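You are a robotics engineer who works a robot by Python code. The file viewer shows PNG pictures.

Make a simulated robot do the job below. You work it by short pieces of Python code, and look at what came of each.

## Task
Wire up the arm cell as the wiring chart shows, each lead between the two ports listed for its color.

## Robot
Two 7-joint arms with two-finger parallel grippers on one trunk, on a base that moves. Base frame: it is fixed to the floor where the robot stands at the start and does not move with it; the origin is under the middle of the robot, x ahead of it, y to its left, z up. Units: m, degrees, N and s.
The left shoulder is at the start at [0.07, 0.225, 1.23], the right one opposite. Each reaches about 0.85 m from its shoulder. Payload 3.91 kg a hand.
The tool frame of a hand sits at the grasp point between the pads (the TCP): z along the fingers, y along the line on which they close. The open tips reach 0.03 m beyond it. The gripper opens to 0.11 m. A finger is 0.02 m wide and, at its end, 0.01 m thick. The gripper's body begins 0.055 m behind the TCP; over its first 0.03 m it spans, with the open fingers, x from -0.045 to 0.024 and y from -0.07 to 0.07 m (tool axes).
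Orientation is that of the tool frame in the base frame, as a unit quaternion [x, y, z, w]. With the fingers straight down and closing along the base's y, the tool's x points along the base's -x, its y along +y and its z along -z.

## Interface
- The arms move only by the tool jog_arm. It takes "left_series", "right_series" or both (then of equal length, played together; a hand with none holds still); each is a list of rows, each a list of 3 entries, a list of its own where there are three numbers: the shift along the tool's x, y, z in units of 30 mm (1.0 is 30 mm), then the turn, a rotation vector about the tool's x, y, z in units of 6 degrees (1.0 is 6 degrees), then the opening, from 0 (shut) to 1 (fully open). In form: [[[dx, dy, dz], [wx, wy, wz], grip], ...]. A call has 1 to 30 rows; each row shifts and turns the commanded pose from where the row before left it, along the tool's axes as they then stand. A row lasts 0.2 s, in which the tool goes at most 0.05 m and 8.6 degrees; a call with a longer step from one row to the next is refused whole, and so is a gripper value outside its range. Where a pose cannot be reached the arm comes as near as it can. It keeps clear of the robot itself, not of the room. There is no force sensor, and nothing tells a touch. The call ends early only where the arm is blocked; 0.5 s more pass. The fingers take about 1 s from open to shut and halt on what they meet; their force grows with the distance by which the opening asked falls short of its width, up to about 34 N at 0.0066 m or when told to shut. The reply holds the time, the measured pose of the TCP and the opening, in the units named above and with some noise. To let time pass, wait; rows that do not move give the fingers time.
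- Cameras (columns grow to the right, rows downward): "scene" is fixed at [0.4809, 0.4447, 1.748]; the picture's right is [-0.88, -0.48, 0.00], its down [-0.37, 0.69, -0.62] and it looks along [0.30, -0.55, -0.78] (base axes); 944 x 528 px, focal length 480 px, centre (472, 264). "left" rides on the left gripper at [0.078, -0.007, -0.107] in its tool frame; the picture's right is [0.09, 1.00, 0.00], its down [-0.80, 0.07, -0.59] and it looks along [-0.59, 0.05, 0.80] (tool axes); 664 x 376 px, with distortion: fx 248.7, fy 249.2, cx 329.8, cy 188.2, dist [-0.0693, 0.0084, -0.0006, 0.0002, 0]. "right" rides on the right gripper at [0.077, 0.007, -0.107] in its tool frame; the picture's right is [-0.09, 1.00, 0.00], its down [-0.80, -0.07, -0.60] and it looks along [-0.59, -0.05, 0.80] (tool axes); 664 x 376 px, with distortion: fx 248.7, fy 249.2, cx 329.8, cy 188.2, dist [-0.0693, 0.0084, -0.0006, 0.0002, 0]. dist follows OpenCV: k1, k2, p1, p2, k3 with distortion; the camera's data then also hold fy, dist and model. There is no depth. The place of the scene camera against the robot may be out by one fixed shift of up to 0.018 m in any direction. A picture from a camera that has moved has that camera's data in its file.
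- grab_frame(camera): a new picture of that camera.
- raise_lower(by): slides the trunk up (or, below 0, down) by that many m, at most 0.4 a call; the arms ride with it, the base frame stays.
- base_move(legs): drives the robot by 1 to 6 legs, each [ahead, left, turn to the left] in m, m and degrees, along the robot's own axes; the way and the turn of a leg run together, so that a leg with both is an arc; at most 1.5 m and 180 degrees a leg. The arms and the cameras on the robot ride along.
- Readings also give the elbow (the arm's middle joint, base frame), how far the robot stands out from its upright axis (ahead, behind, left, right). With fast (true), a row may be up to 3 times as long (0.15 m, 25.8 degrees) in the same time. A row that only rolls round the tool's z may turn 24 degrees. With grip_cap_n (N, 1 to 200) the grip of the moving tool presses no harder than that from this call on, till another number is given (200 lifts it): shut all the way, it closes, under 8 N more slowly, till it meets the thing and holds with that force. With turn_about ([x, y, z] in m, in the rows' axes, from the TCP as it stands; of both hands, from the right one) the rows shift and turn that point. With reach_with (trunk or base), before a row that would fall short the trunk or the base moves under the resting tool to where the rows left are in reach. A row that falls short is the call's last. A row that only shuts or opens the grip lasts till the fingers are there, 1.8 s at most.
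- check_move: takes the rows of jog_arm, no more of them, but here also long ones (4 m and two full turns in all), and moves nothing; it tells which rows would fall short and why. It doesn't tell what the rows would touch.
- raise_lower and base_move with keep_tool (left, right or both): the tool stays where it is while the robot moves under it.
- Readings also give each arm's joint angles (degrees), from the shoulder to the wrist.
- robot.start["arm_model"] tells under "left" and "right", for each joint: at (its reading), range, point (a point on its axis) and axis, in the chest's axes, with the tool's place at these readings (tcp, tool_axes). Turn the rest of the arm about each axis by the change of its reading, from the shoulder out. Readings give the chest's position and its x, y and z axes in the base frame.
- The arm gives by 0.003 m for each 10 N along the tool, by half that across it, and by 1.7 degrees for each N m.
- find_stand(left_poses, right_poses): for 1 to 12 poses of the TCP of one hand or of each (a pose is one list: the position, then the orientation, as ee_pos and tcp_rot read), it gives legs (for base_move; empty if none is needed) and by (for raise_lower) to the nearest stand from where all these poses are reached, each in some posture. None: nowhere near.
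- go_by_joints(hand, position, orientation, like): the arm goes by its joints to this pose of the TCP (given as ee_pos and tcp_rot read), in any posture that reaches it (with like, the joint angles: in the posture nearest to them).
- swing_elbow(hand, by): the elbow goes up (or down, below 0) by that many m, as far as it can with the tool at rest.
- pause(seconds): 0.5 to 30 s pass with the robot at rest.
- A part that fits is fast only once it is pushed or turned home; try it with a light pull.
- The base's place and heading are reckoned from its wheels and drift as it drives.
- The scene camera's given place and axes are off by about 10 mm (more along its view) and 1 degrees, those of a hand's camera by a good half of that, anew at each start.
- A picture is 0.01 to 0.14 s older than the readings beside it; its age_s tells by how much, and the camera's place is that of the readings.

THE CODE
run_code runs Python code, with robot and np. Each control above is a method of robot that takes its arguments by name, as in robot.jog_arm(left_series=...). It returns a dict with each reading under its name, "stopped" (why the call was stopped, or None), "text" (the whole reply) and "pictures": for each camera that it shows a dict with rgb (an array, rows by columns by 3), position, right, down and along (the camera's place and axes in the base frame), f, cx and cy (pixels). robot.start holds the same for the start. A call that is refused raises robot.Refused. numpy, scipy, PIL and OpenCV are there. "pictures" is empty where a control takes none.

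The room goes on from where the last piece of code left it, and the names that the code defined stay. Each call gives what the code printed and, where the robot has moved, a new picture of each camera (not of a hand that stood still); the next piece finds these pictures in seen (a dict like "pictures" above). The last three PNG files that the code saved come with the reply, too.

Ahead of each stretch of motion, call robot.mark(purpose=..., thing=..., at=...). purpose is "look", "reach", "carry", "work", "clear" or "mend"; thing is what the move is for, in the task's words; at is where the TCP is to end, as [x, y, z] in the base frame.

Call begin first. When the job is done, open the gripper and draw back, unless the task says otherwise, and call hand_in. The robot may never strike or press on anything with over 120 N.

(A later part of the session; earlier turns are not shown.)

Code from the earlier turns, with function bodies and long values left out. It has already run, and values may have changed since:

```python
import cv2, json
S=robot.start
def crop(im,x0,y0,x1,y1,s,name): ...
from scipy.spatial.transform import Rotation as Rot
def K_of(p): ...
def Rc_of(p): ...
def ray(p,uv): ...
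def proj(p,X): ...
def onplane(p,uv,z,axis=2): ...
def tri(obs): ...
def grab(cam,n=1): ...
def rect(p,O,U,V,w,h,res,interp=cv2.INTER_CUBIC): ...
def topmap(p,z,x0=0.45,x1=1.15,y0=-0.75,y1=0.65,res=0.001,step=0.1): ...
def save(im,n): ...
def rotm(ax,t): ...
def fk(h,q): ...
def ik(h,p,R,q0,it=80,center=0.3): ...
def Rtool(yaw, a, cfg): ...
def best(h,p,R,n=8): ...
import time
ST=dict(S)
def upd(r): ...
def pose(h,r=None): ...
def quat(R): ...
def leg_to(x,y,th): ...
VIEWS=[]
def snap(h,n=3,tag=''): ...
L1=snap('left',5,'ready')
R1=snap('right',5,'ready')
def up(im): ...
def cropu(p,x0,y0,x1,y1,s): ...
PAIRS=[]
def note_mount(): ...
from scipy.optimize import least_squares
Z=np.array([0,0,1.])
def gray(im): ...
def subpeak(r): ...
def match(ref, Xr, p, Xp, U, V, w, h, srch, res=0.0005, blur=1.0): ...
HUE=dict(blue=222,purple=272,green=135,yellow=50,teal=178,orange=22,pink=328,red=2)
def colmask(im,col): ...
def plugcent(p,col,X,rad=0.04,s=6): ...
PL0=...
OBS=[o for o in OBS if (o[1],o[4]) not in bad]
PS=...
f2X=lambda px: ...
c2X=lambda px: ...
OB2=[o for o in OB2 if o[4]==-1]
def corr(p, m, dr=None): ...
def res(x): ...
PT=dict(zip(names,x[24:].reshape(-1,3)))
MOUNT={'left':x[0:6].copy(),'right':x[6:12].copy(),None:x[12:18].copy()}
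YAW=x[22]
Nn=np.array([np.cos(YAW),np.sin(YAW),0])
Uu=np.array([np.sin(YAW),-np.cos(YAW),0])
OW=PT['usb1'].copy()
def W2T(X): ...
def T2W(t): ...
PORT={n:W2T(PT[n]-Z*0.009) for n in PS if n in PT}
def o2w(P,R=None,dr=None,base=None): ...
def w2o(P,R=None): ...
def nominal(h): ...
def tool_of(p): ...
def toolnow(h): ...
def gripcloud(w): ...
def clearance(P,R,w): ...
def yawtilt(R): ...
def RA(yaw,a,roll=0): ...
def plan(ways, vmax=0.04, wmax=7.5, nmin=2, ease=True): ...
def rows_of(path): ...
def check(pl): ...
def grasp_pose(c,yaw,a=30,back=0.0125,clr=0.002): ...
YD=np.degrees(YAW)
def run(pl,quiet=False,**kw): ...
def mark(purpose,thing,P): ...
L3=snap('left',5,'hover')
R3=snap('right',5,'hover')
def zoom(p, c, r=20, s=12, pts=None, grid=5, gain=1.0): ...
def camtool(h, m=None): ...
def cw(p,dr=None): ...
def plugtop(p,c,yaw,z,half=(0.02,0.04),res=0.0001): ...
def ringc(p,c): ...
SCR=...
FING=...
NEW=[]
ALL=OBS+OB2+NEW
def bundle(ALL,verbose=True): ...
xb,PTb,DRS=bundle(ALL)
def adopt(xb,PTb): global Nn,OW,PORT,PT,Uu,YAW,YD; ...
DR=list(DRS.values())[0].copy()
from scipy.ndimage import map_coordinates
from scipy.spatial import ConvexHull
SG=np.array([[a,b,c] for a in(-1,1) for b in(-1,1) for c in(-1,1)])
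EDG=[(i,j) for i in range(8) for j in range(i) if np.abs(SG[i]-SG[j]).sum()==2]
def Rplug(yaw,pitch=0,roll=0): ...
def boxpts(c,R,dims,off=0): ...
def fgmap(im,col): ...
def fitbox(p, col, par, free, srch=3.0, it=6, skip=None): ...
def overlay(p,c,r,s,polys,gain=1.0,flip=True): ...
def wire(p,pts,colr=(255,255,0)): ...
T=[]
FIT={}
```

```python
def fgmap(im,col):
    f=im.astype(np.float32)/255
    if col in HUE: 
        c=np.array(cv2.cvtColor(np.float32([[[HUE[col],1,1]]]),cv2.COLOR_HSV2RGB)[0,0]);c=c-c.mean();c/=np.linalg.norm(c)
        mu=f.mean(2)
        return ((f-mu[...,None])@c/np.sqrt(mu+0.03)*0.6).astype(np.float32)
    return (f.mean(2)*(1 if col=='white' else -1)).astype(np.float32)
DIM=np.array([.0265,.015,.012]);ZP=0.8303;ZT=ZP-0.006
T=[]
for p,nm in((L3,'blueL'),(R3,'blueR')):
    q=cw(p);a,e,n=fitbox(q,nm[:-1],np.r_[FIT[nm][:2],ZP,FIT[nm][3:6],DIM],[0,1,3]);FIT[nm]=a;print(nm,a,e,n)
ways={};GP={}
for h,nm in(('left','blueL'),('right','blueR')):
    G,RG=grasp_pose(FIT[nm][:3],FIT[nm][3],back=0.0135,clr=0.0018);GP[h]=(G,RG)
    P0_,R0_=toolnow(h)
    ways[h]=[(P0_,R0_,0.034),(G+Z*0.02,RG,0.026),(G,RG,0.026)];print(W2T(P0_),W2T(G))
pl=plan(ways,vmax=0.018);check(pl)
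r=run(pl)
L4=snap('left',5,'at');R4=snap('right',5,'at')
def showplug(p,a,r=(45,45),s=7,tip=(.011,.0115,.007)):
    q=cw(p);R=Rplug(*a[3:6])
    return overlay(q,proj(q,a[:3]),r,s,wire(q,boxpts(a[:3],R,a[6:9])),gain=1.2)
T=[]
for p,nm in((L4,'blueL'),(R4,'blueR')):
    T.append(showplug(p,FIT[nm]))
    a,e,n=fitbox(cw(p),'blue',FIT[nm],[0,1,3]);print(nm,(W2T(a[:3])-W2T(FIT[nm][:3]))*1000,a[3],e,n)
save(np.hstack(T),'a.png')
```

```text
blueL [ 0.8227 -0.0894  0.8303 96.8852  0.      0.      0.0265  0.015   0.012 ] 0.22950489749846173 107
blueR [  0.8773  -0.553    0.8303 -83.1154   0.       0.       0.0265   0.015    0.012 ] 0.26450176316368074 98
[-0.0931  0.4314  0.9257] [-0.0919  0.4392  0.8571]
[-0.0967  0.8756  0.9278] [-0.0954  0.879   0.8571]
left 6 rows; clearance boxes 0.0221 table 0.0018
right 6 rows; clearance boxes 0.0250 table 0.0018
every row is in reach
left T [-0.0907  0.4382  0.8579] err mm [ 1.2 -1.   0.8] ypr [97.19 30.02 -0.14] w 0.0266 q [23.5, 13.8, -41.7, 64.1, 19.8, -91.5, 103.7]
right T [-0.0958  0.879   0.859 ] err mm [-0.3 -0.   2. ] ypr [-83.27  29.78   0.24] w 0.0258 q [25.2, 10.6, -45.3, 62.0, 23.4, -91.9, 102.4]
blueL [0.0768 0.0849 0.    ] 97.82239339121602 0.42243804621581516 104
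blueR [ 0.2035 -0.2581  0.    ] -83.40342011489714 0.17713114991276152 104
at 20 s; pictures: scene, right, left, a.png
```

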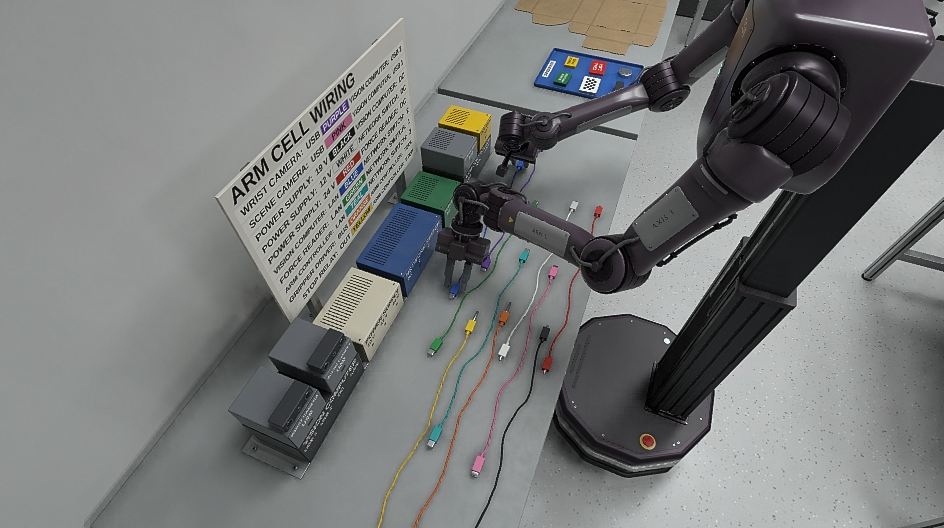

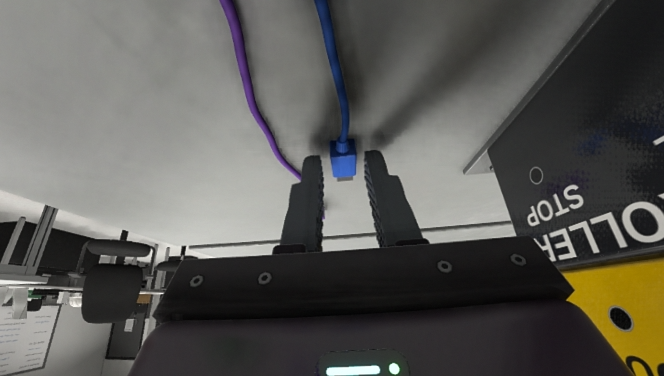

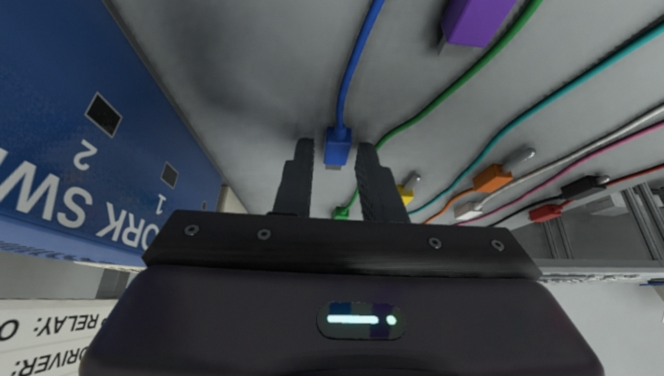

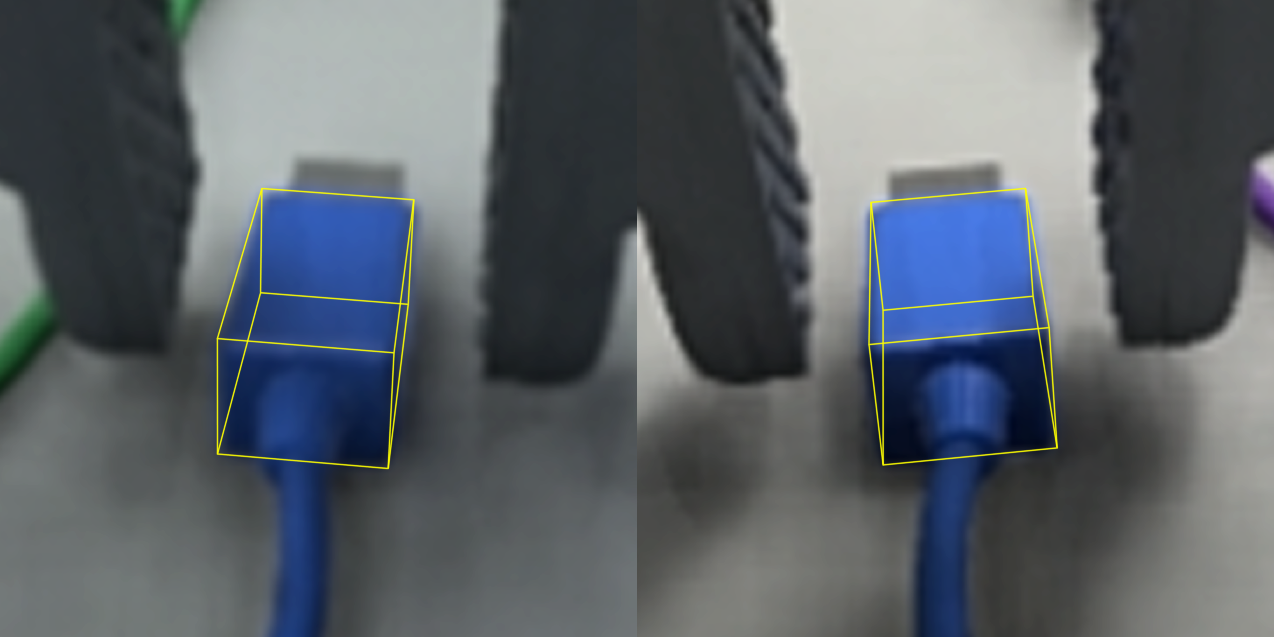

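```python
def grasp_pose(c,yaw,a=30,back=0.0125,clr=0.002):
    f=np.array([np.cos(np.radians(yaw)),np.sin(np.radians(yaw)),0])
    P=np.array(c)-back*f;P[2]=ZT+clr+0.0279*np.cos(np.radians(a))+0.0093*np.sin(np.radians(a))
    return P,RA(yaw,a)
pl={}
for h,nm in(('left','blueL'),('right','blueR')):
    G,RG=grasp_pose(FIT[nm][:3],FIT[nm][3]);P0_,R0_=toolnow(h)
    pl[h]=[(P0_,R0_,0.026),(G,RG,0.026),(G,RG,0.026),(G,RG,0.0)]
r=run(pl);print(r['text'])
L5=snap('left',5,'grip');R5=snap('right',5,'grip')
T=[]
for p,nm in((L5,'blueL'),(R5,'blueR')):
    T.append(showplug(p,FIT[nm]))
    a,e,n=fitbox(cw(p),'blue',FIT[nm],[0,1,3]);print(nm,(W2T(a[:3])-W2T(FIT[nm][:3]))*1000,a[3],e,n)
save(np.hstack(T),'a.png')
```

```text
left T [-0.0914  0.4382  0.8532] err mm [ 0.4 -0.1 -2. ] ypr [96.69 30.08  0.11] w 0.0147 q [23.3, 13.7, -41.7, 63.7, 19.6, -90.9, 103.5]
right T [-0.0943  0.878   0.8538] err mm [ 1.2 -2.  -1.4] ypr [-83.16  30.49  -0.2 ] w 0.0146 q [25.8, 9.9, -45.8, 60.1, 23.3, -91.5, 102.7]
clock: 21.6
left_ee_pos: [0.8293, -0.1058, 0.8541]
left_tcp_rot: [0.721, -0.643, -0.195, -0.172]
left_width: 0.0147
left_joint angles: [23.3, 13.7, -41.7, 63.7, 19.6, -90.9, 103.5]
left_elbow: [0.5097, -0.0945, 1.1206]
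right_ee_pos: [0.8815, -0.5447, 0.8551]
right_tcp_rot: [0.64, 0.722, -0.176, 0.195]
right_width: 0.0146
right_joint angles: [25.8, 9.9, -45.8, 60.1, 23.3, -91.5, 102.7]
right_elbow: [0.5841, -0.6375, 1.1197]
left joints allow a turn about the tool's z of: [360.0, -130.0]
right joints allow a turn about the tool's z of: [120.0, -360.0]
trunk travel left (down, up): [-0.88, 0.06]
robot x, y, heading: [0.3404, -0.3952, 6.5]
stands out: [0.576, 0.265, 0.363, 0.343]
chest position: [0.3472, -0.3984, 1.3844]
chest axes: [[0.9941, 0.1088, -0.004], [-0.1088, 0.9941, -0.0002], [0.004, 0.0006, 1.0]]
blueL [0.5087 2.4896 0.    ] 98.07173786145378 0.6193610266736921 107
blueR [ 0.9519 -3.8592  0.    ] -84.3906144975042 0.5258101497520424 105
at 22 s; pictures: scene, right, left, a.png
```

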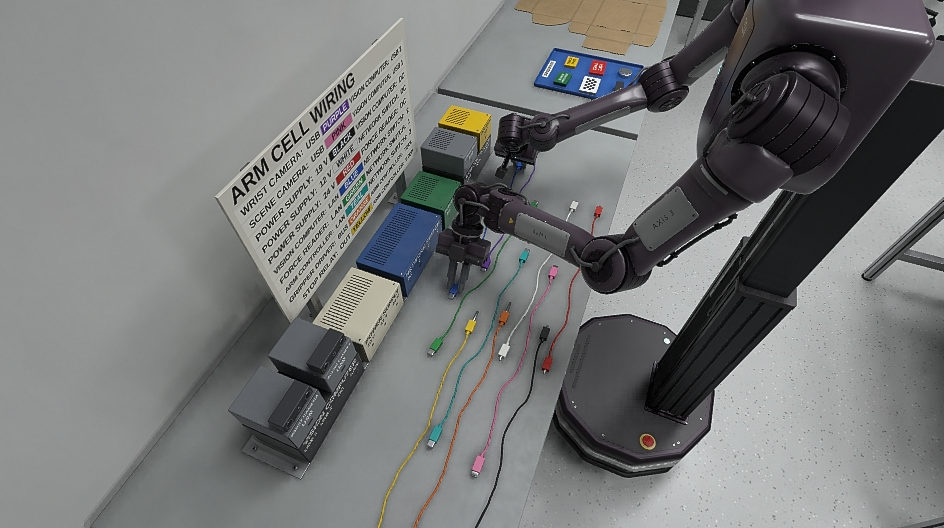

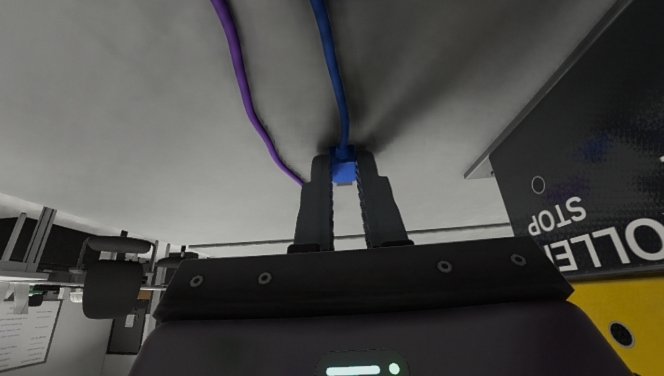

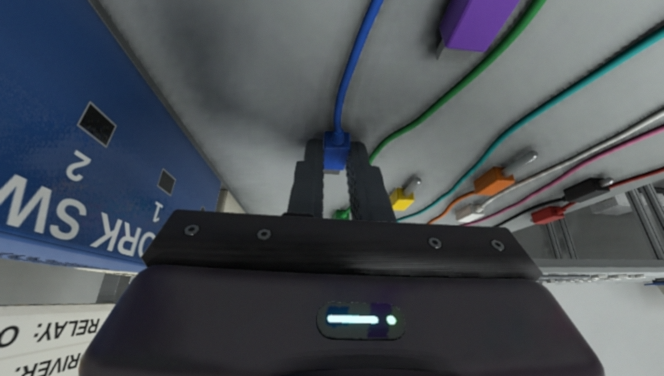

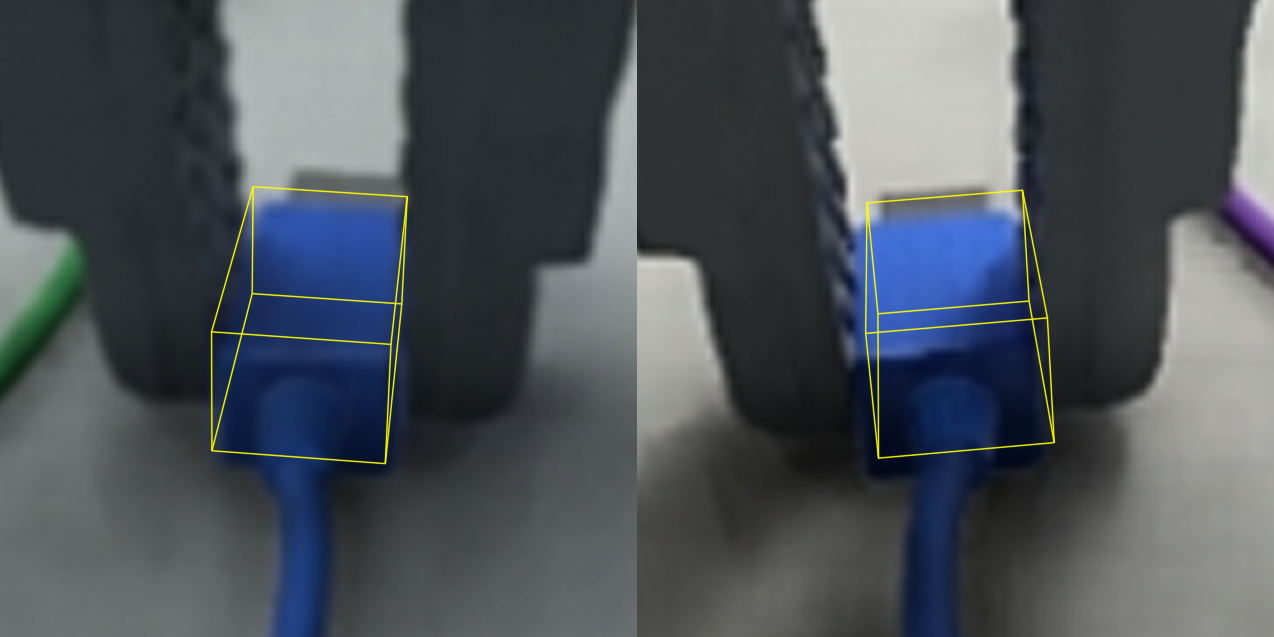

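```python
for h,qa,qb in(('left',[23.5,13.8,-41.7,64.1,19.8,-91.5,103.7],ST['left_joint angles']),('right',[25.2,10.6,-45.3,62.0,23.4,-91.9,102.4],ST['right_joint angles'])):
    a,b=fk(h,qa),fk(h,qb);print(h,'fk delta',(b[0]-a[0])*1000,np.degrees(Rot.from_matrix(b[1]@a[1].T).as_rotvec()))
for A,B in((L4,L5),(R4,R5)):
    print('cam delta',(B['position']-A['position'])*1000,np.degrees(Rot.from_matrix(Rc_of(B)@Rc_of(A).T).as_rotvec()),'reading delta',(B['tp']-A['tp'])*1000,np.degrees(Rot.from_matrix(B['tR']@A['tR'].T).as_rotvec()))
def facept(u,z): return T2W([0,u,z])
for A,B,pts in((L4,L5,[PORT['n1'],PORT['n2'],PORT['n2']+[0,0,0.02],PORT['n1']+[0,0,0.035]]),(R4,R5,[np.array([0,.872,.862]),np.array([0,.872,.88]),np.array([0,.862,.927])])):
    for t in pts:
        X=T2W(t);uv,mx,X2=match(cw(A),X,cw(B),X,Uu,-Z,0.024,0.02,0.006,res=0.00025,blur=2);print(t,round(mx,3),(W2T(X2)-W2T(X))*1000)
X=PT['purpleL']+Z*0.006
uv,mx,X2=match(cw(L4),X+[0,0.008,0],cw(L5),X+[0,0.008,0],Uu,Nn,0.02,0.03,0.006,res=0.00025,blur=2);print('purple',mx,(W2T(X2)-W2T(X+[0,0.008,0]))*1000)
for h in('left','right'):
    a=np.array([t for k,t,R in PAIRS if k==h]);print(h,a.mean(0),a.std(0),np.degrees(np.array([Rot.from_matrix(R@nominal(h)[1].T).as_rotvec() for k,t,R in PAIRS if k==h])).std(0))
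```

```text
left fk delta [-1.1218  0.1723 -3.6783] [-0.0058  0.1836 -0.5086]
right fk delta [ 0.5218  0.6091 -4.2339] [-0.6141  0.3604 -0.0312]
cam delta [-1.4 -0.3 -5.1] [ 0.0257  0.2423 -0.4891] reading delta [-1.4  0.6 -2.4] [ 0.126   0.1548 -0.5541]
cam delta [ 1.5  2.2 -7.1] [-0.7601  0.3418  0.1013] reading delta [ 1.  -0.5 -3.9] [-0.7099  0.3349  0.1544]
[-0.      0.4387  0.8632] 0.993 [ 0.      0.652  -1.2405]
[-0.0001  0.4886  0.8631] 0.994 [-0.      0.5088 -1.3163]
[-0.0001  0.4886  0.8831] 0.986 [ 0.      0.5014 -1.3776]
[-0.      0.4387  0.8982] 0.924 [ 0.      0.861  -1.6221]
[0.    0.872 0.862] 0.963 [-0.     -2.3863 -1.0257]
[0.    0.872 0.88 ] 0.99 [ 0.     -2.4513 -1.1882]
[0.    0.862 0.927] 0.682 [-0.     -3.318  -2.2439]
purple 0.9914638996124268 [1.1823 1.874  0.    ]
left [ 0.077  -0.006  -0.1068] [0.0009 0.0004 0.0009] [0.0845 0.0732 0.0529]
right [ 0.0771  0.0063 -0.107 ] [0.0011 0.0005 0.0006] [0.0745 0.0448 0.0374]
at 22 s; pictures: none, as the robot has not moved
```

```python
for n in PL0: print(n,W2T(PT[n]).round(3),end='; ')
print()
def fkworld(h,r=None):
    r=r or ST;p,R,_,_=fk(h,r[h+'_joint angles']);C=np.array(r['chest axes']).T
    return np.array(r['chest position'])+C@p,C@R
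def toolnow(h):
    p=robot.grab_frame(camera=h)['pictures'][h];p['hand']=h;a,Ra=tool_of(p);b,Rb=pose(h)
    return o2w((a+b)/2,Rot.from_matrix([Ra,Rb]).mean().as_matrix())
def better(p):
    # camera pose from the mean of the camera's data and the tool reading
    a,Ra=tool_of(p);P=(a+p['tp'])/2;R=Rot.from_matrix([Ra,p['tR']]).mean().as_matrix();t,Rm=nominal(p['hand'])
    q=dict(p);q['position']=P+R@t;q['right'],q['down'],q['along']=(R@Rm).T;return q
def cw(p,dr=None):
    if 'hand' not in p: return corr(p,MOUNT[None])
    return corr(better(p),MOUNT[p['hand']],p.get('dr',DR) if dr is None else dr)
def lift_ways(half,X=-0.14,z=1.0,uc=None):
    ways={};Ps={h:toolnow(h) for h in('left','right')};um=np.mean([W2T(Ps[h][0])[1] for h in Ps]);uc=um if uc is None else uc
    for h,sg in(('left',1),('right',-1)):
        P,R=Ps[h];t=W2T(P);y0=yawtilt(R)[0]
        w1=t+[0,sg*0.006,0.03];w3=np.array([X,uc-sg*half,z]);w2=np.array([(t[0]+X)/2,t[1]*.4+w3[1]*.6,t[2]*.4+z*.6])
        ways[h]=[(P,R,0),(T2W(w1),R,0),(T2W(w2),RA((y0+YD)/2,30),0),(T2W(w3),RA(YD,30),0)]
    return ways
pl=plan(lift_ways(0.17),vmax=0.025);check(pl)
mark('carry','blue lead',T2W(PORT['vlan']+[-0.026,0,0.025]))
r=run(pl)
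L6=snap('left',5,'lift');R6=snap('right',5,'lift')
```

```text
blueL [-0.092  0.427  0.83 ]; blueR [-0.095  0.896  0.83 ]; purpleL [-0.132  0.523  0.83 ]; purpleR [-0.128  0.992  0.83 ]; greenL [-0.112  0.281  0.83 ]; greenR [-0.178  0.744  0.83 ]; yellowL [-0.162 -0.123  0.83 ]; yellowR [-0.162  0.347  0.831]; tealL [-0.189  0.108  0.83 ]; tealR [-0.211  0.576  0.83 ]; orangeL [-0.222 -0.075  0.83 ]; orangeR [-0.223  0.396  0.831]; pinkL [-0.284  0.087  0.83 ]; pinkR [-0.289  0.556  0.83 ]; redL [-0.343  0.325  0.83 ]; redR [-0.344  0.793  0.83 ]; 
left 17 rows; clearance boxes 0.0218 table -0.0017
right 17 rows; clearance boxes 0.0235 table -0.0008
every row is in reach
left T [-0.1419  0.4907  1.0002] err mm [-1.9  2.4  0.2] ypr [ 7.16 30.14 -0.03] w 0.0147 q [-8.6, 17.3, -9.2, 118.2, -28.3, -75.1, 46.3]
right T [-0.1416  0.8311  0.9992] err mm [-1.6  2.7 -0.8] ypr [ 7.28 30.22  0.11] w 0.0146 q [-4.9, 19.5, -16.4, 116.5, -25.7, -75.6, 48.9]
at 25 s; pictures: scene, right, left
```

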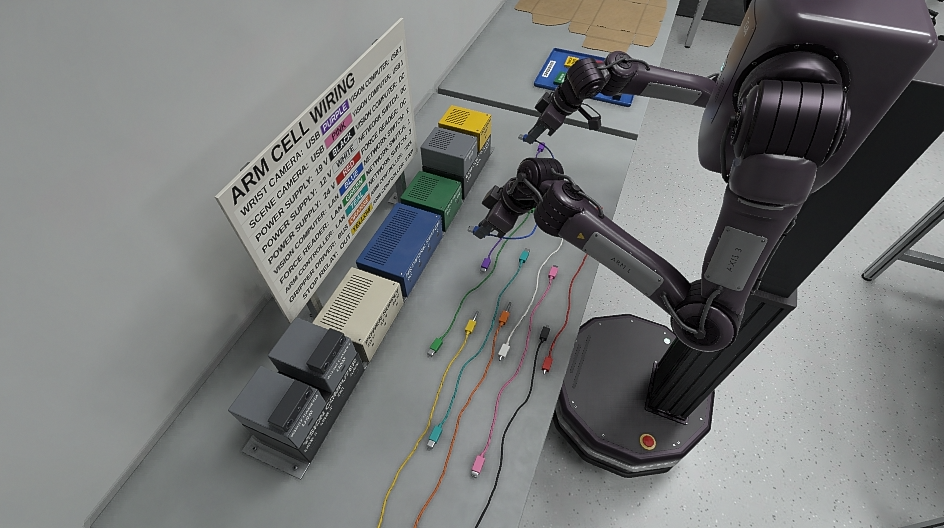

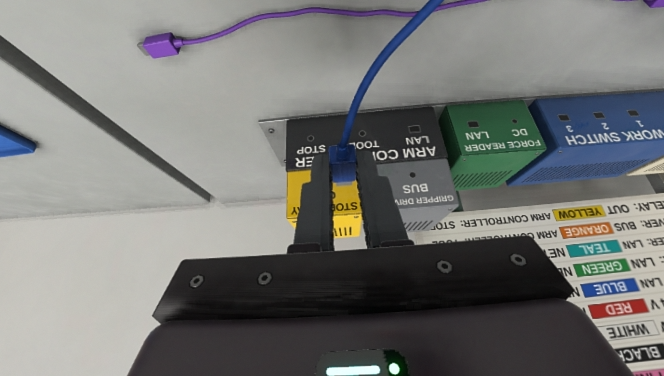

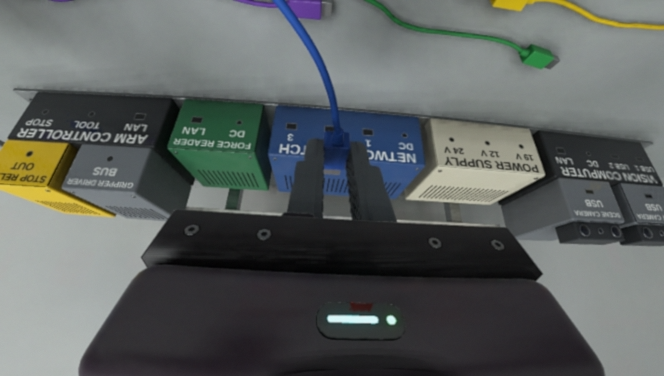

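```python
save(np.vstack([np.hstack([up(zoom(p,(337,152),(22,30),10,grid=0,gain=1.3)) for p in(L5,L6)]+[up(zoom(p,(344,165),(22,30),10,grid=0,gain=1.3)) for p in(R5,R6)][:1]),
 np.hstack([up(zoom(p,(344,165),(22,30),10,grid=0,gain=1.3)) for p in(R5,R6,R6)])])[:, :900],'a.png')
def drive(X,u,head=None):
    global DR
    t=T2W([X,u,0]);po=w2o(t);head=YD if head is None else head
    b0=np.array(ST['robot x, y, heading'][:2])
    r=upd(robot.base_move(legs=[leg_to(po[0],po[1],head-np.degrees(DR[2]))]))
    b1=np.array(ST['robot x, y, heading'][:2]);DR=DR+np.r_[(rotm(Z,DR[2])[:2,:2]-np.eye(2))@(b1-b0),0]
    note_mount();print('base',r['stopped'],ST['robot x, y, heading'],W2T(o2w(np.r_[b1,0])));return r
for v in VIEWS:
    if 'dr' not in v: v['dr']=DR.copy()
print(W2T(o2w(np.r_[ST['robot x, y, heading'][:2],0])))
r=drive(-0.61,0.40)
L7=snap('left',5,'arr');R7=snap('right',5,'arr')
```

```text
[-0.613   0.6642  0.    ]
base None [0.3151, -0.133, 7.1] [-0.6056  0.4009  0.    ]
at 28 s; pictures: scene, right, left, a.png
```

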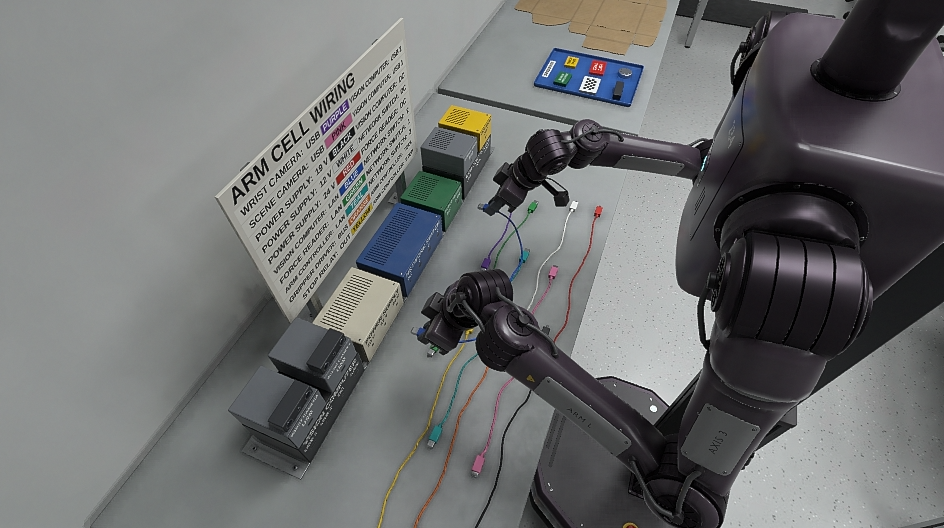

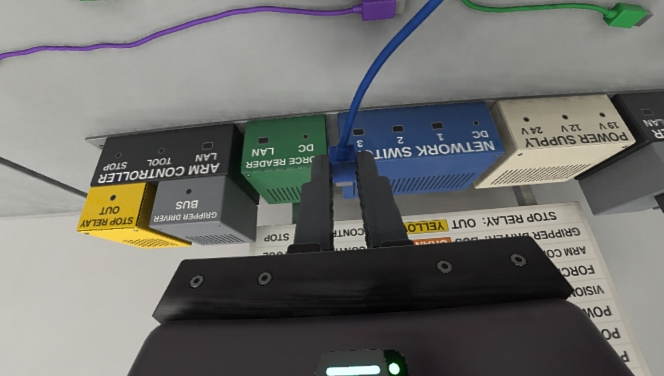

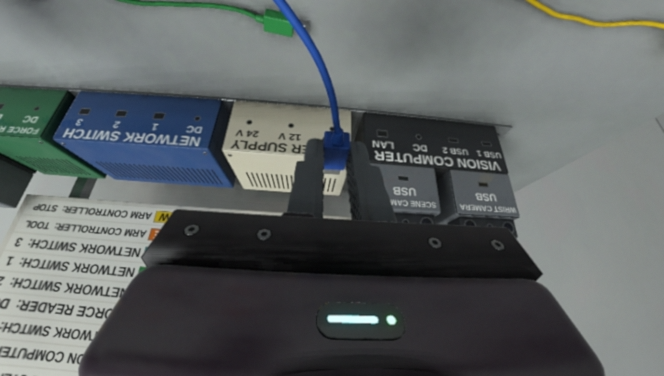

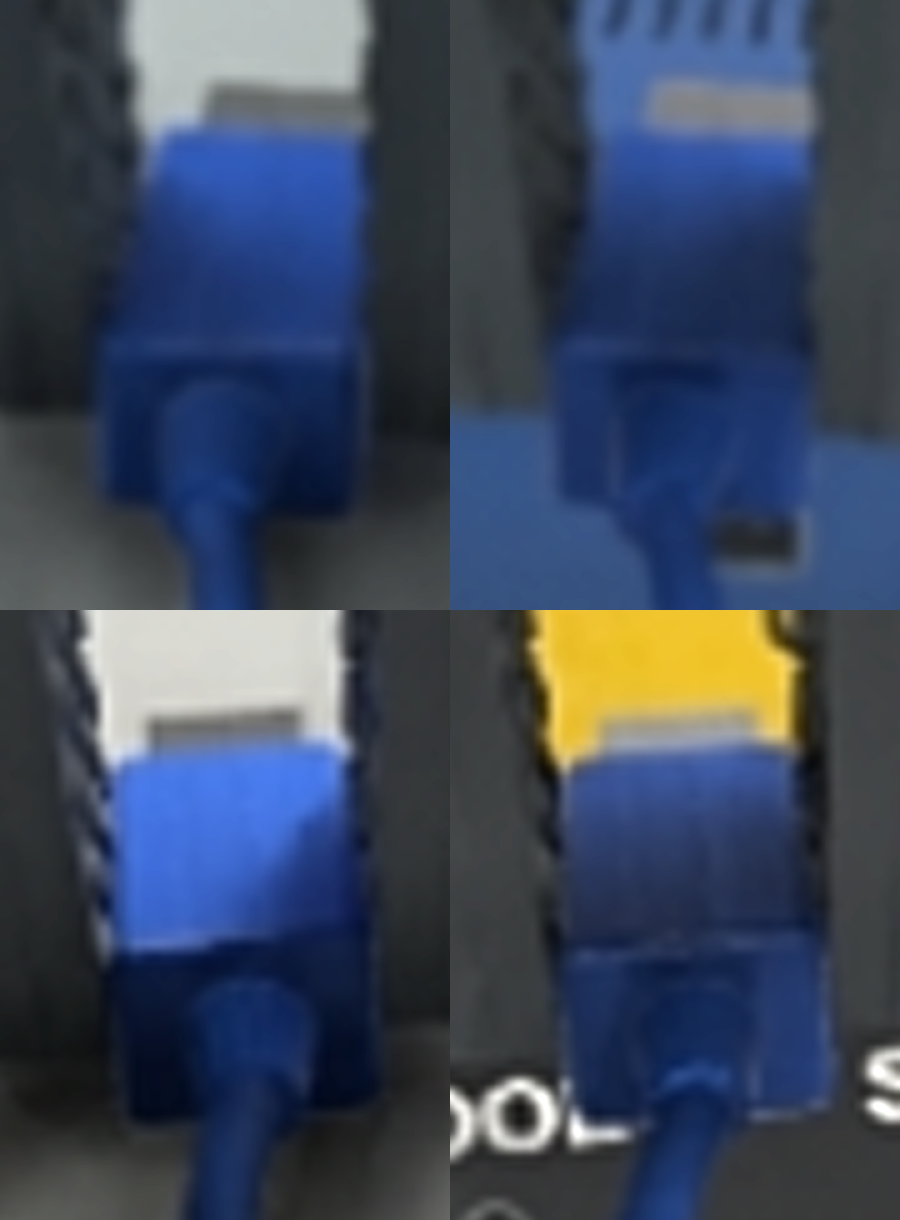

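```python
BODY={'left':[(60,376),(135,275),(120,245),(172,205),(515,222),(548,275),(612,376)],'right':[(120,376),(155,318),(140,300),(178,252),(535,228),(580,290),(650,376)]}
def selfmask(p,plug=None):
    h=p['hand'];m=np.zeros(p['rgb'].shape[:2],np.uint8);ct=camtool(h);w=p['w']
    cv2.fillPoly(m,[np.int32(BODY[h])],1)
    for s in(1,-1):
        for seg in(((0.029,.0105,.0115),(0.008,.011,.0135)),((0.011,.011,.019),(-0.055,.012,.028))):
            pts=[[xx,s*(w/2+yy),z] for z,hw,th in seg for xx in(hw,-hw) for yy in(0,th)]
            cv2.fillConvexPoly(m,cv2.convexHull(np.int32(np.round(proj(ct,pts)))),1)
    if w<0.02:
        Rp=RA(0,30).T;cv2.fillConvexPoly(m,cv2.convexHull(np.int32(np.round(proj(ct,boxpts(Rp@[0.016,0,-0.0245],Rp,(.056,.016,.015)))))),1)
    return cv2.dilate(m,np.ones((5,5),np.uint8))
def vis(q,mask,t,w,h):
    g=np.array([[0,a*w/2,b*h/2] for a in np.linspace(-1,1,9) for b in np.linspace(-1,1,5)]);X=T2W(t+g)
    c=(X-q['position'])@Rc_of(q)
    if c[:,2].min()<0.02 or (np.hypot(c[:,0],c[:,1])/c[:,2]).max()>2.0: return False
    uv=proj(q,X)
    if uv[:,0].min()<2 or uv[:,1].min()<2 or uv[:,0].max()>661 or uv[:,1].max()>373:return False
    return not mask[np.int32(uv[:,1]),np.int32(uv[:,0])].any()
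def foot(q,t):
    a=proj(q,T2W(t+np.array([[0,0,0],[0,.001,0],[0,0,.001]])));s=np.linalg.svd(a[1:]-a[0])[1];return 0.001/s[1]
RES=0.00025
def patch(q,t,w,h): return rect(q,T2W(t)-Uu*w/2+Z*h/2,Uu,-Z,w+RES,h+RES,RES).astype(np.float32)
def symcentre(q,t,w=0.02,h=0.014,srch=0.004):
    for k in range(2):
        I=cv2.GaussianBlur(patch(q,t,w+2*srch,h+2*srch).mean(2),(0,0),1.5);n=int(round(srch/RES))
        x,y,mx=subpeak(cv2.matchTemplate(I,I[n:-n,n:-n][::-1,::-1].copy(),cv2.TM_CCOEFF_NORMED))
        t=t+np.array([0,(x-n)*RES/2,-(y-n)*RES/2])
    return t,mx
def findlm(q,lm,srch):
    I=patch(q,lm['t'],lm['w']+2*srch,lm['h']+2*srch);b=max(1.5,0.5*max(foot(q,lm['t']),lm['fp'])/RES)
    I=cv2.GaussianBlur(I.mean(2),(0,0),b);T=cv2.GaussianBlur(lm['img'].mean(2),(0,0),b)
    r=cv2.matchTemplate(I,T,cv2.TM_CCOEFF_NORMED);x,y,mx=subpeak(r)
    if min(x,y)<1 or x>r.shape[1]-2 or y>r.shape[0]-2: mx=0
    t=lm['t']+np.array([0,x*RES-srch,-(y*RES-srch)]);return proj(q,T2W(t)),mx,t
PORT['stop']=W2T(PT['stop']-Z*.009);PORT['out']=W2T(PT['out']-Z*.009)
for n in PORT: PORT[n][0]=0
LM={}
def choose(name,t,w,h,cands,port=False):
    b=None
    for p,q,m in cands:
        if vis(q,m,t,w+0.004,h+0.004):
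            f=foot(q,t)*(1.15 if p['hand']=='left' else 1)
            if b is None or f<b[0]:b=(f,p,q)
    if b is None:return
    f,p,q=b
    if port:
        t,mx=symcentre(q,t)
    LM[name]=dict(t=t,w=w,h=h,img=patch(q,t,w,h),fp=f,src=p,uv=proj(q,T2W(t)))
def lmlist():
    L=[(n,PORT[n].copy(),0.024,0.016,True) for n in PORT]+[(n+'_lab',PORT[n]+[0,0,0.0165],0.032,0.014,False) for n in PORT]
    for a,b,z in((-0.01,0.16,0.897),(0.2,0.335,0.897),(0.378,0.55,0.897),(0.588,0.675,0.897),(0.72,0.885,0.897),(-0.018,0.056,0.9595),(0.088,0.162,0.9595),(0.716,0.79,0.9595),(0.825,0.895,0.9595)):
        k=int(round((b-a)/0.028))
        for i in range(k):L.append(('ti%.3f_%.2f'%(a+(i+.5)*(b-a)/k,z),np.array([0,a+(i+.5)*(b-a)/k,z]),0.028,0.014,False))
    return L
cands=[(p,cw(p),selfmask(p)) for p in(L6,R6)]
for a in lmlist(): choose(*a[:4],cands,a[4])
print(len(LM),len(lmlist()))
for p in(L7,R7):
    q=cw(p);m=selfmask(p);d=[]
    for n,lm in LM.items():
        if '_' in n and vis(q,m,lm['t'],lm['w']+.006,lm['h']+.006):
            uv,mx,t=findlm(q,lm,0.01)
            if mx>.85:d.append(t-lm['t'])
    print(len(d),np.median(d,0),np.std(d,0))
ims=[]
for p in(L6,R6,L7,R7):
    q=cw(p);q2=dict(q);q2['rgb']=(p['rgb']*(1-.5*selfmask(p)[...,None])).astype(np.uint8)
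    im=rect(q2,T2W([0,-0.05,0.99]),Uu,-Z,1.0,0.18,0.00065).copy()
    for n,lm in LM.items():
        if n in PORT:cv2.circle(im,(int(round((lm['t'][1]+.05)/.00065)),int(round((.99-lm['t'][2])/.00065))),1,(255,0,0),-1)
    ims.append(im)
save(np.vstack(ims),'a.png')
```

```text
71 78
22 [ 0.     -0.0037  0.0015] [0.     0.0006 0.0011]
30 [ 0.     -0.0048 -0.0012] [0.     0.0011 0.0008]
at 28 s; pictures: a.png
```

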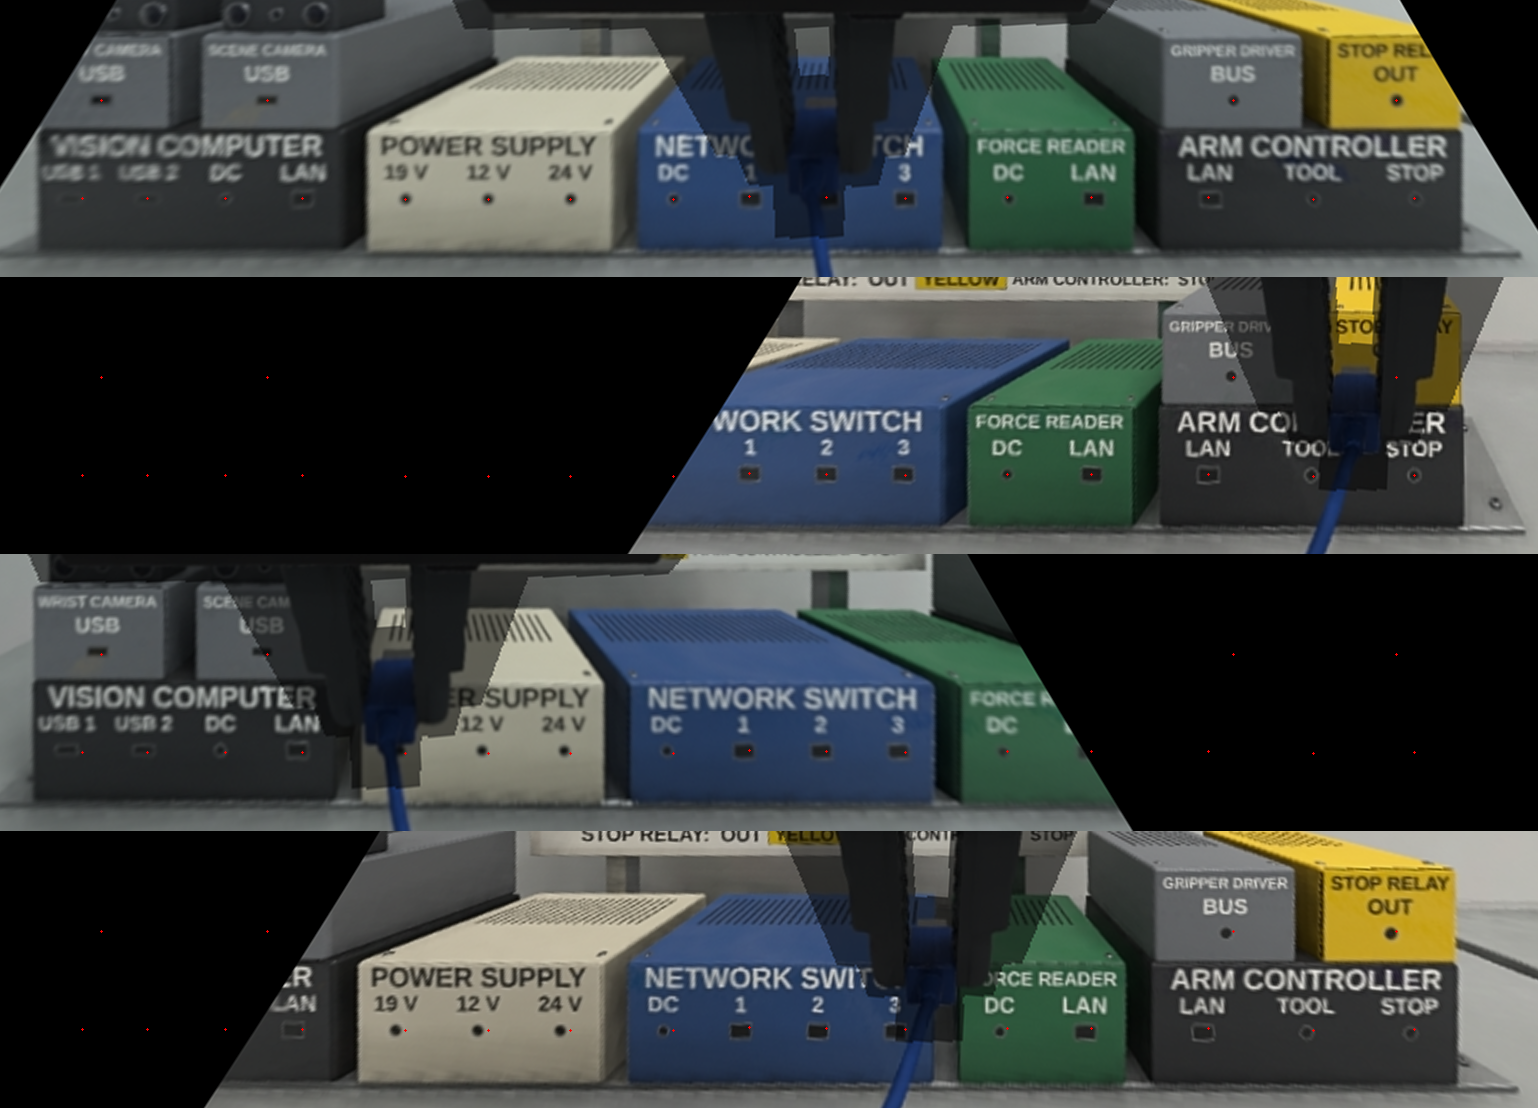

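```python
def nudge(q,d):
    # d: shift (world), rotvec (world) about the camera
    o=dict(q);o['position']=q['position']+d[:3];o['right'],o['down'],o['along']=(Rot.from_rotvec(d[3:6]).as_matrix()@Rc_of(q)).T;return o
def cq(p): return nudge(cw(p),p['nud']) if 'nud' in p else cw(p)
def observe(p,q,srch,thr=.85,m=None):
    m=selfmask(p) if m is None else m;out=[]
    for n,lm in LM.items():
        if foot(q,lm['t'])<0.0035 and vis(q,m,lm['t'],lm['w']+min(srch,.002),lm['h']+min(srch,.002)):
            uv,mx,t=findlm(q,lm,srch)
            if mx>thr: out.append((n,uv,mx,t-lm['t']))
    return out
SP,SR=0.0006,np.radians(0.08)
def locate(ps,drift=False,srch=0.003,verbose=True):
    # refines the pose of the pictures ps (one moment) on the face map; with drift also the base's drift
    global DR
    for p in ps: p.pop('nud',None);p['dr']=DR.copy()
    for rnd,sr in enumerate((srch,0.002)):
        ob=[observe(p,cq(p),sr) for p in ps]
        if rnd==0:
            for i,o in enumerate(ob):
                if len(o)>3:
                    md=np.median([k[3] for k in o],0);ob[i]=[k for k in o if np.abs(k[3]-md).max()<0.005]
        Xs=[T2W(np.array([LM[k[0]]['t'] for k in o]).reshape(-1,3)) for o in ob];UV=[np.array([k[1] for k in o]).reshape(-1,2) for o in ob]
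        bs=[better(p) for p in ps]
        def res(x):
            dr=DR+x[:3]*[.01,.01,.01] if drift else DR;r=[x[:3]]
            for i,p in enumerate(ps):
                z=x[3+6*i:9+6*i];r.append(z)
                if len(ob[i]):r.append((np.atleast_2d(proj(nudge(corr(bs[i],MOUNT[p['hand']],dr),z*np.r_[[SP]*3,[SR]*3]),Xs[i]))-UV[i]).ravel()/0.2)
            return np.concatenate(r)
        so=least_squares(res,np.zeros(3+6*len(ps)),loss='soft_l1',f_scale=2);x=so.x
        for i,p in enumerate(ps):
            p['nud']=x[3+6*i:9+6*i]*np.r_[[SP]*3,[SR]*3];p['dr']=DR+x[:3]*.01 if drift else DR.copy();p['ob']=ob[i]
    if drift: DR=DR+x[:3]*.01
    if verbose:
        for i,p in enumerate(ps):
            e=np.atleast_2d(proj(cq(p),Xs[i]))-UV[i] if len(ob[i]) else np.zeros(1)
            print('loc',p['hand'],len(ob[i]),'rms px %.2f'%np.sqrt((e**2).mean()),'nudge mm',(p['nud'][:3]*1000).round(1),'deg',np.degrees(p['nud'][3:]).round(2),'DR',DR if drift else '')
del LM['usb1']
locate([L7,R7],drift=True,srch=0.009)
def rebuild(views):
    cands=[(p,cq(p),selfmask(p)) for p in views]
    for a in lmlist():
        choose(*a[:4],cands,a[4])
rebuild([L6,R6,L7,R7]);print(len(LM))
def bigBA(views,extra=None):
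    global DR
    FO=[]
    for p in views:
        for n,uv,mx,d in observe(p,cq(p),0.004): FO.append([p,n,uv,0.15 if mx>.95 else .3])
    EX=[o for o in (OBS+NEW+[o for o in OB2 if o[1].startswith('ch')]+(extra or [])) if o[1] not in PS and 'hand' in o[0]]
    en=sorted({o[1] for o in EX if sum(k[1]==o[1] for k in EX)>=2});EX=[o for o in EX if o[1] in en]
    ln=[n for n in LM if any(o[1]==n for o in FO)];vs=[]
    for o in FO+EX:
        if not any(o[0] is v for v in vs):vs.append(o[0])
    key=lambda v:tuple(np.round(v['base'][:2],2));stands=sorted({key(v) for v in vs});ns=len(stands);nv=len(vs)
    bs=[better(v) for v in vs];grp=[]
    for v in vs:
        a=[o for o in FO if o[0] is v];b=[o for o in EX if o[0] is v]
        grp.append((np.array([ln.index(o[1]) for o in a]+[len(ln)+en.index(o[1]) for o in b],int),np.array([o[2] for o in a+b]),np.array([o[3] for o in a+b]),stands.index(key(v))))
    NOM={h:nominal(h) for h in('left','right')};ipl=[i for i,n in enumerate(en) if n in PL0]
    lo=[i for i,n in enumerate(ln) if n in PORT and PORT[n][2]<.9];hi=[i for i,n in enumerate(ln) if n in PORT and PORT[n][2]>.9]
    i0=22;i1=i0+3*ns;i2=i1+6*nv;i3=i2+2*len(ln);u_n2=LM['n2']['t'][1]
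    def res(x):
        m={'left':x[0:6],'right':x[6:12]};zt,zl,zh=x[12:15];fx,fz,fy,sx,sz,s1,s2=x[15:22];dr=x[i0:i1].reshape(-1,3);nd=x[i1:i2].reshape(-1,6);l=x[i2:i3].reshape(-1,2);E=x[i3:].reshape(-1,3)
        X=np.r_[T2W(np.c_[np.zeros(len(l)),l]),E];r=[]
        for b,(ii,uv,sg,s),n in zip(bs,grp,nd):
            r.append(((np.atleast_2d(proj(nudge(corr(b,m[b['hand']],dr[s]),n),X[ii]))-uv)/sg[:,None]).ravel())
        for h in NOM:
            t,R=NOM[h];q={k:L3[k] for k in('f','fy','cx','cy','dist')};q['position']=t+R@m[h][3:6];q['right'],q['down'],q['along']=(R@Rot.from_rotvec(m[h][:3]).as_matrix()).T
            r.append((proj(q,[[fx,y+np.sign(y)*fy,fz] for y,uv in FING[h]])-[uv for y,uv in FING[h]]).ravel()/0.3)
            r.append((proj(q,[[sx,y,sz] for y in(-s2,-s1,s1,s2)])-SCR[h]).ravel()/0.4)
        r+=[x[0:3]/0.01,x[3:6]/0.006,x[6:9]/0.01,x[9:12]/0.006,dr.ravel()/.03,(nd/np.r_[[SP]*3,[SR]*3]).ravel(),(E[ipl,2]-zt)/0.0005,(l[lo,1]-zl)/0.00015,(l[hi,1]-zh)/0.00015,
            [(fx-.01)/.003,(fz-.03)/.002,fy/.001,(sx-.024)/.01,(sz+.063)/.02,(l[ln.index('n2'),0]-u_n2)/1e-4]]
        return np.concatenate(r)
    x0=np.r_[MOUNT['left'],MOUNT['right'],ZP,.863,.928,.0093,.028,0.0009,.024,-.067,.0247,.045,np.concatenate([[v['dr'] for v in vs if key(v)==s][0] for s in stands]),
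             np.concatenate([v.get('nud',np.zeros(6)) for v in vs]),np.concatenate([LM[n]['t'][1:] for n in ln]),np.concatenate([PT[n] for n in en])]
    so=least_squares(res,x0,loss='soft_l1',f_scale=2,x_scale='jac',max_nfev=12);x=so.x;sd=np.sqrt(np.diag(np.linalg.inv(so.jac.T@so.jac)))
    for nm,a,b in(('L',0,6),('R',6,12),('z',12,15),('finger',15,22),('dr',i0,i1)):print(nm,x[a:b],sd[a:b])
    k=0
    for v,(ii,uv,sg,s),n in zip(vs,grp,x[i1:i2].reshape(-1,6)):
        e=so.fun[k:k+2*len(ii)].reshape(-1,2)*sg[:,None];k+=2*len(ii);v['nud']=n.copy()
        print(v['hand'],v['tag'],len(ii),'rms %.2f'%np.sqrt((e**2).mean()),(n[:3]*1000).round(1),np.degrees(n[3:]).round(2))
    for v in VIEWS:
        if key(v) in stands:v['dr']=x[i0:i1].reshape(-1,3)[stands.index(key(v))].copy()
    kk=tuple(np.round(ST['robot x, y, heading'][:2],2))
    if kk in stands:DR=x[i0:i1].reshape(-1,3)[stands.index(kk)].copy()
    MOUNT['left']=x[0:6].copy();MOUNT['right']=x[6:12].copy()
    for n,l in zip(ln,x[i2:i3].reshape(-1,2)):
        LM[n]['t']=np.r_[0,l]
        if n in PORT:PORT[n]=np.r_[0,l[0],x[13] if l[1]<.9 else x[14]]
    for n,E in zip(en,x[i3:].reshape(-1,3)):PT[n]=E.copy()
    return x
t0=time.time()
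xx=bigBA([L1,R1,L3,R3,L4,R4,L5,R5,L6,R6,L7,R7]);print(time.time()-t0)
for n in PORT:print(n,LM[n]['t'][1:],end='; ')
```

```text
loc left 32 rms px 0.24 nudge mm [-0.2  0.2 -0.5] deg [-0.09  0.03  0.08] DR [-0.0046 -0.0022  0.004 ]
loc right 45 rms px 0.35 nudge mm [ 0.2 -0.2 -0.9] deg [-0.07 -0.29 -0.1 ] DR [-0.0046 -0.0022  0.004 ]
78
Traceback (most recent call last):
  File "code27", line 96, in <module>
    xx=bigBA([L1,R1,L3,R3,L4,R4,L5,R5,L6,R6,L7,R7]);print(time.time()-t0)
  File "code27", line 58, in bigBA
    bs=[better(v) for v in vs];grp=[]
        ~~~~~~^^^
  File "code24", line 12, in better
    a,Ra=tool_of(p);P=(a+p['tp'])/2;R=Rot.from_matrix([Ra,p['tR']]).mean().as_matrix();t,Rm=nominal(p['hand'])
                         ~^^^^^^
KeyError: 'tp'
at 28 s; pictures: none, as the robot has not moved
```

```python
for v,(tp,qq) in zip(VIEWS[:4],[(S['left_ee_pos'],S['left_tcp_rot']),(S['right_ee_pos'],S['right_tcp_rot']),([0.4408,0.0478,1.1789],[0,1,.001,-.002]),([0.4122,-0.3036,1.2093],[0,1,.001,-.002])]):
    v['tp']=np.array(tp);v['tR']=Rot.from_quat(qq).as_matrix();v['w']=0.1098
t0=time.time()
xx=bigBA([L1,R1,L3,R3,L4,R4,L5,R5,L6,R6,L7,R7]);print(time.time()-t0)
for n in PORT:print(n,LM[n]['t'][1:],end='; ')
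```

```text
L [ 0.0002  0.0082  0.0071 -0.0055  0.0049 -0.0067] [0.0011 0.001  0.0007 0.0002 0.001  0.0005]
R [-0.002  -0.0029  0.0114 -0.0074 -0.0044 -0.0031] [0.0014 0.001  0.0008 0.0001 0.0011 0.0005]
z [0.8303 0.8613 0.9233] [0.0015 0.0012 0.0017]
finger [ 0.0093  0.0281  0.0009  0.0241 -0.067   0.0247  0.045 ] [0.0007 0.0011 0.0002 0.0009 0.0011 0.0003 0.0005]
dr [-0.0004  0.0004  0.0004 -0.0046 -0.0021  0.004  -0.0051  0.0041  0.001 ] [0.0009 0.0011 0.0016 0.0006 0.0008 0.0015 0.0004 0.0007 0.0011]
left ready 69 rms 0.35 [-0.3  0.6 -0.4] [0.05 0.04 0.03]
right ready 76 rms 0.29 [-0.5  0.4 -0.1] [0.   0.01 0.04]
left hover 15 rms 0.53 [-0.5 -0.  -0.2] [-0.04  0.11  0.05]
right hover 7 rms 0.71 [-0.6 -0.1 -0.1] [ 0.    0.04 -0.06]
left at 4 rms 0.35 [-0.3  0.1 -1. ] [-0.04  0.01  0.01]
right at 1 rms 0.68 [-0.2 -0.  -0.6] [ 0.03  0.04 -0.01]
left grip 3 rms 0.32 [-0.   0.1 -0.9] [-0.03  0.01  0.01]
right grip 1 rms 0.58 [-0.5 -0.2 -0.3] [ 0.02  0.04 -0.03]
left lift 61 rms 0.23 [0. 0. 0.] [-0.   -0.01  0.  ]
right lift 21 rms 0.32 [ 0.  -0.1 -0.1] [-0.02  0.01 -0.01]
left arr 39 rms 0.17 [-0.2  0.2 -0.5] [-0.09  0.04  0.08]
right arr 49 rms 0.11 [ 0.2 -0.2 -0.9] [-0.07 -0.29 -0.1 ]
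right raised 11 rms 0.37 [ 0.1 -0.2 -0.1] [-0.02 -0.01 -0.02]
left start 5 rms 0.45 [-0.1 -0.2  0. ] [-0.02  0.   -0.02]
left raised 13 rms 0.22 [ 0.  -0.   0.1] [-0.   -0.   -0.01]
right start 5 rms 0.39 [ 0.1 -0.   0.1] [-0.   -0.01 -0.01]
left stand1 12 rms 0.11 [-0.  -0.   0.1] [-0.   -0.01 -0.  ]
22.734472036361694
wrist [0.0156 0.925 ]; scene [0.1235 0.9254]; usb1 [0.0023 0.8615]; usb2 [0.0458 0.8634]; vdc [0.0964 0.8609]; vlan [0.1472 0.8612]; v19 [0.2138 0.8612]; v12 [0.2673 0.8612]; v24 [0.3205 0.8612]; ndc [0.3873 0.8613]; n1 [0.4373 0.8613]; n2 [0.4872 0.8614]; n3 [0.538  0.8612]; fdc [0.6049 0.8614]; flan [0.6601 0.8614]; alan [0.7353 0.8616]; tool [0.803  0.8613]; stop [0.869  0.8615]; bus [0.7511 0.9253]; out [0.8575 0.9253];
at 28 s; pictures: none, as the robot has not moved
```

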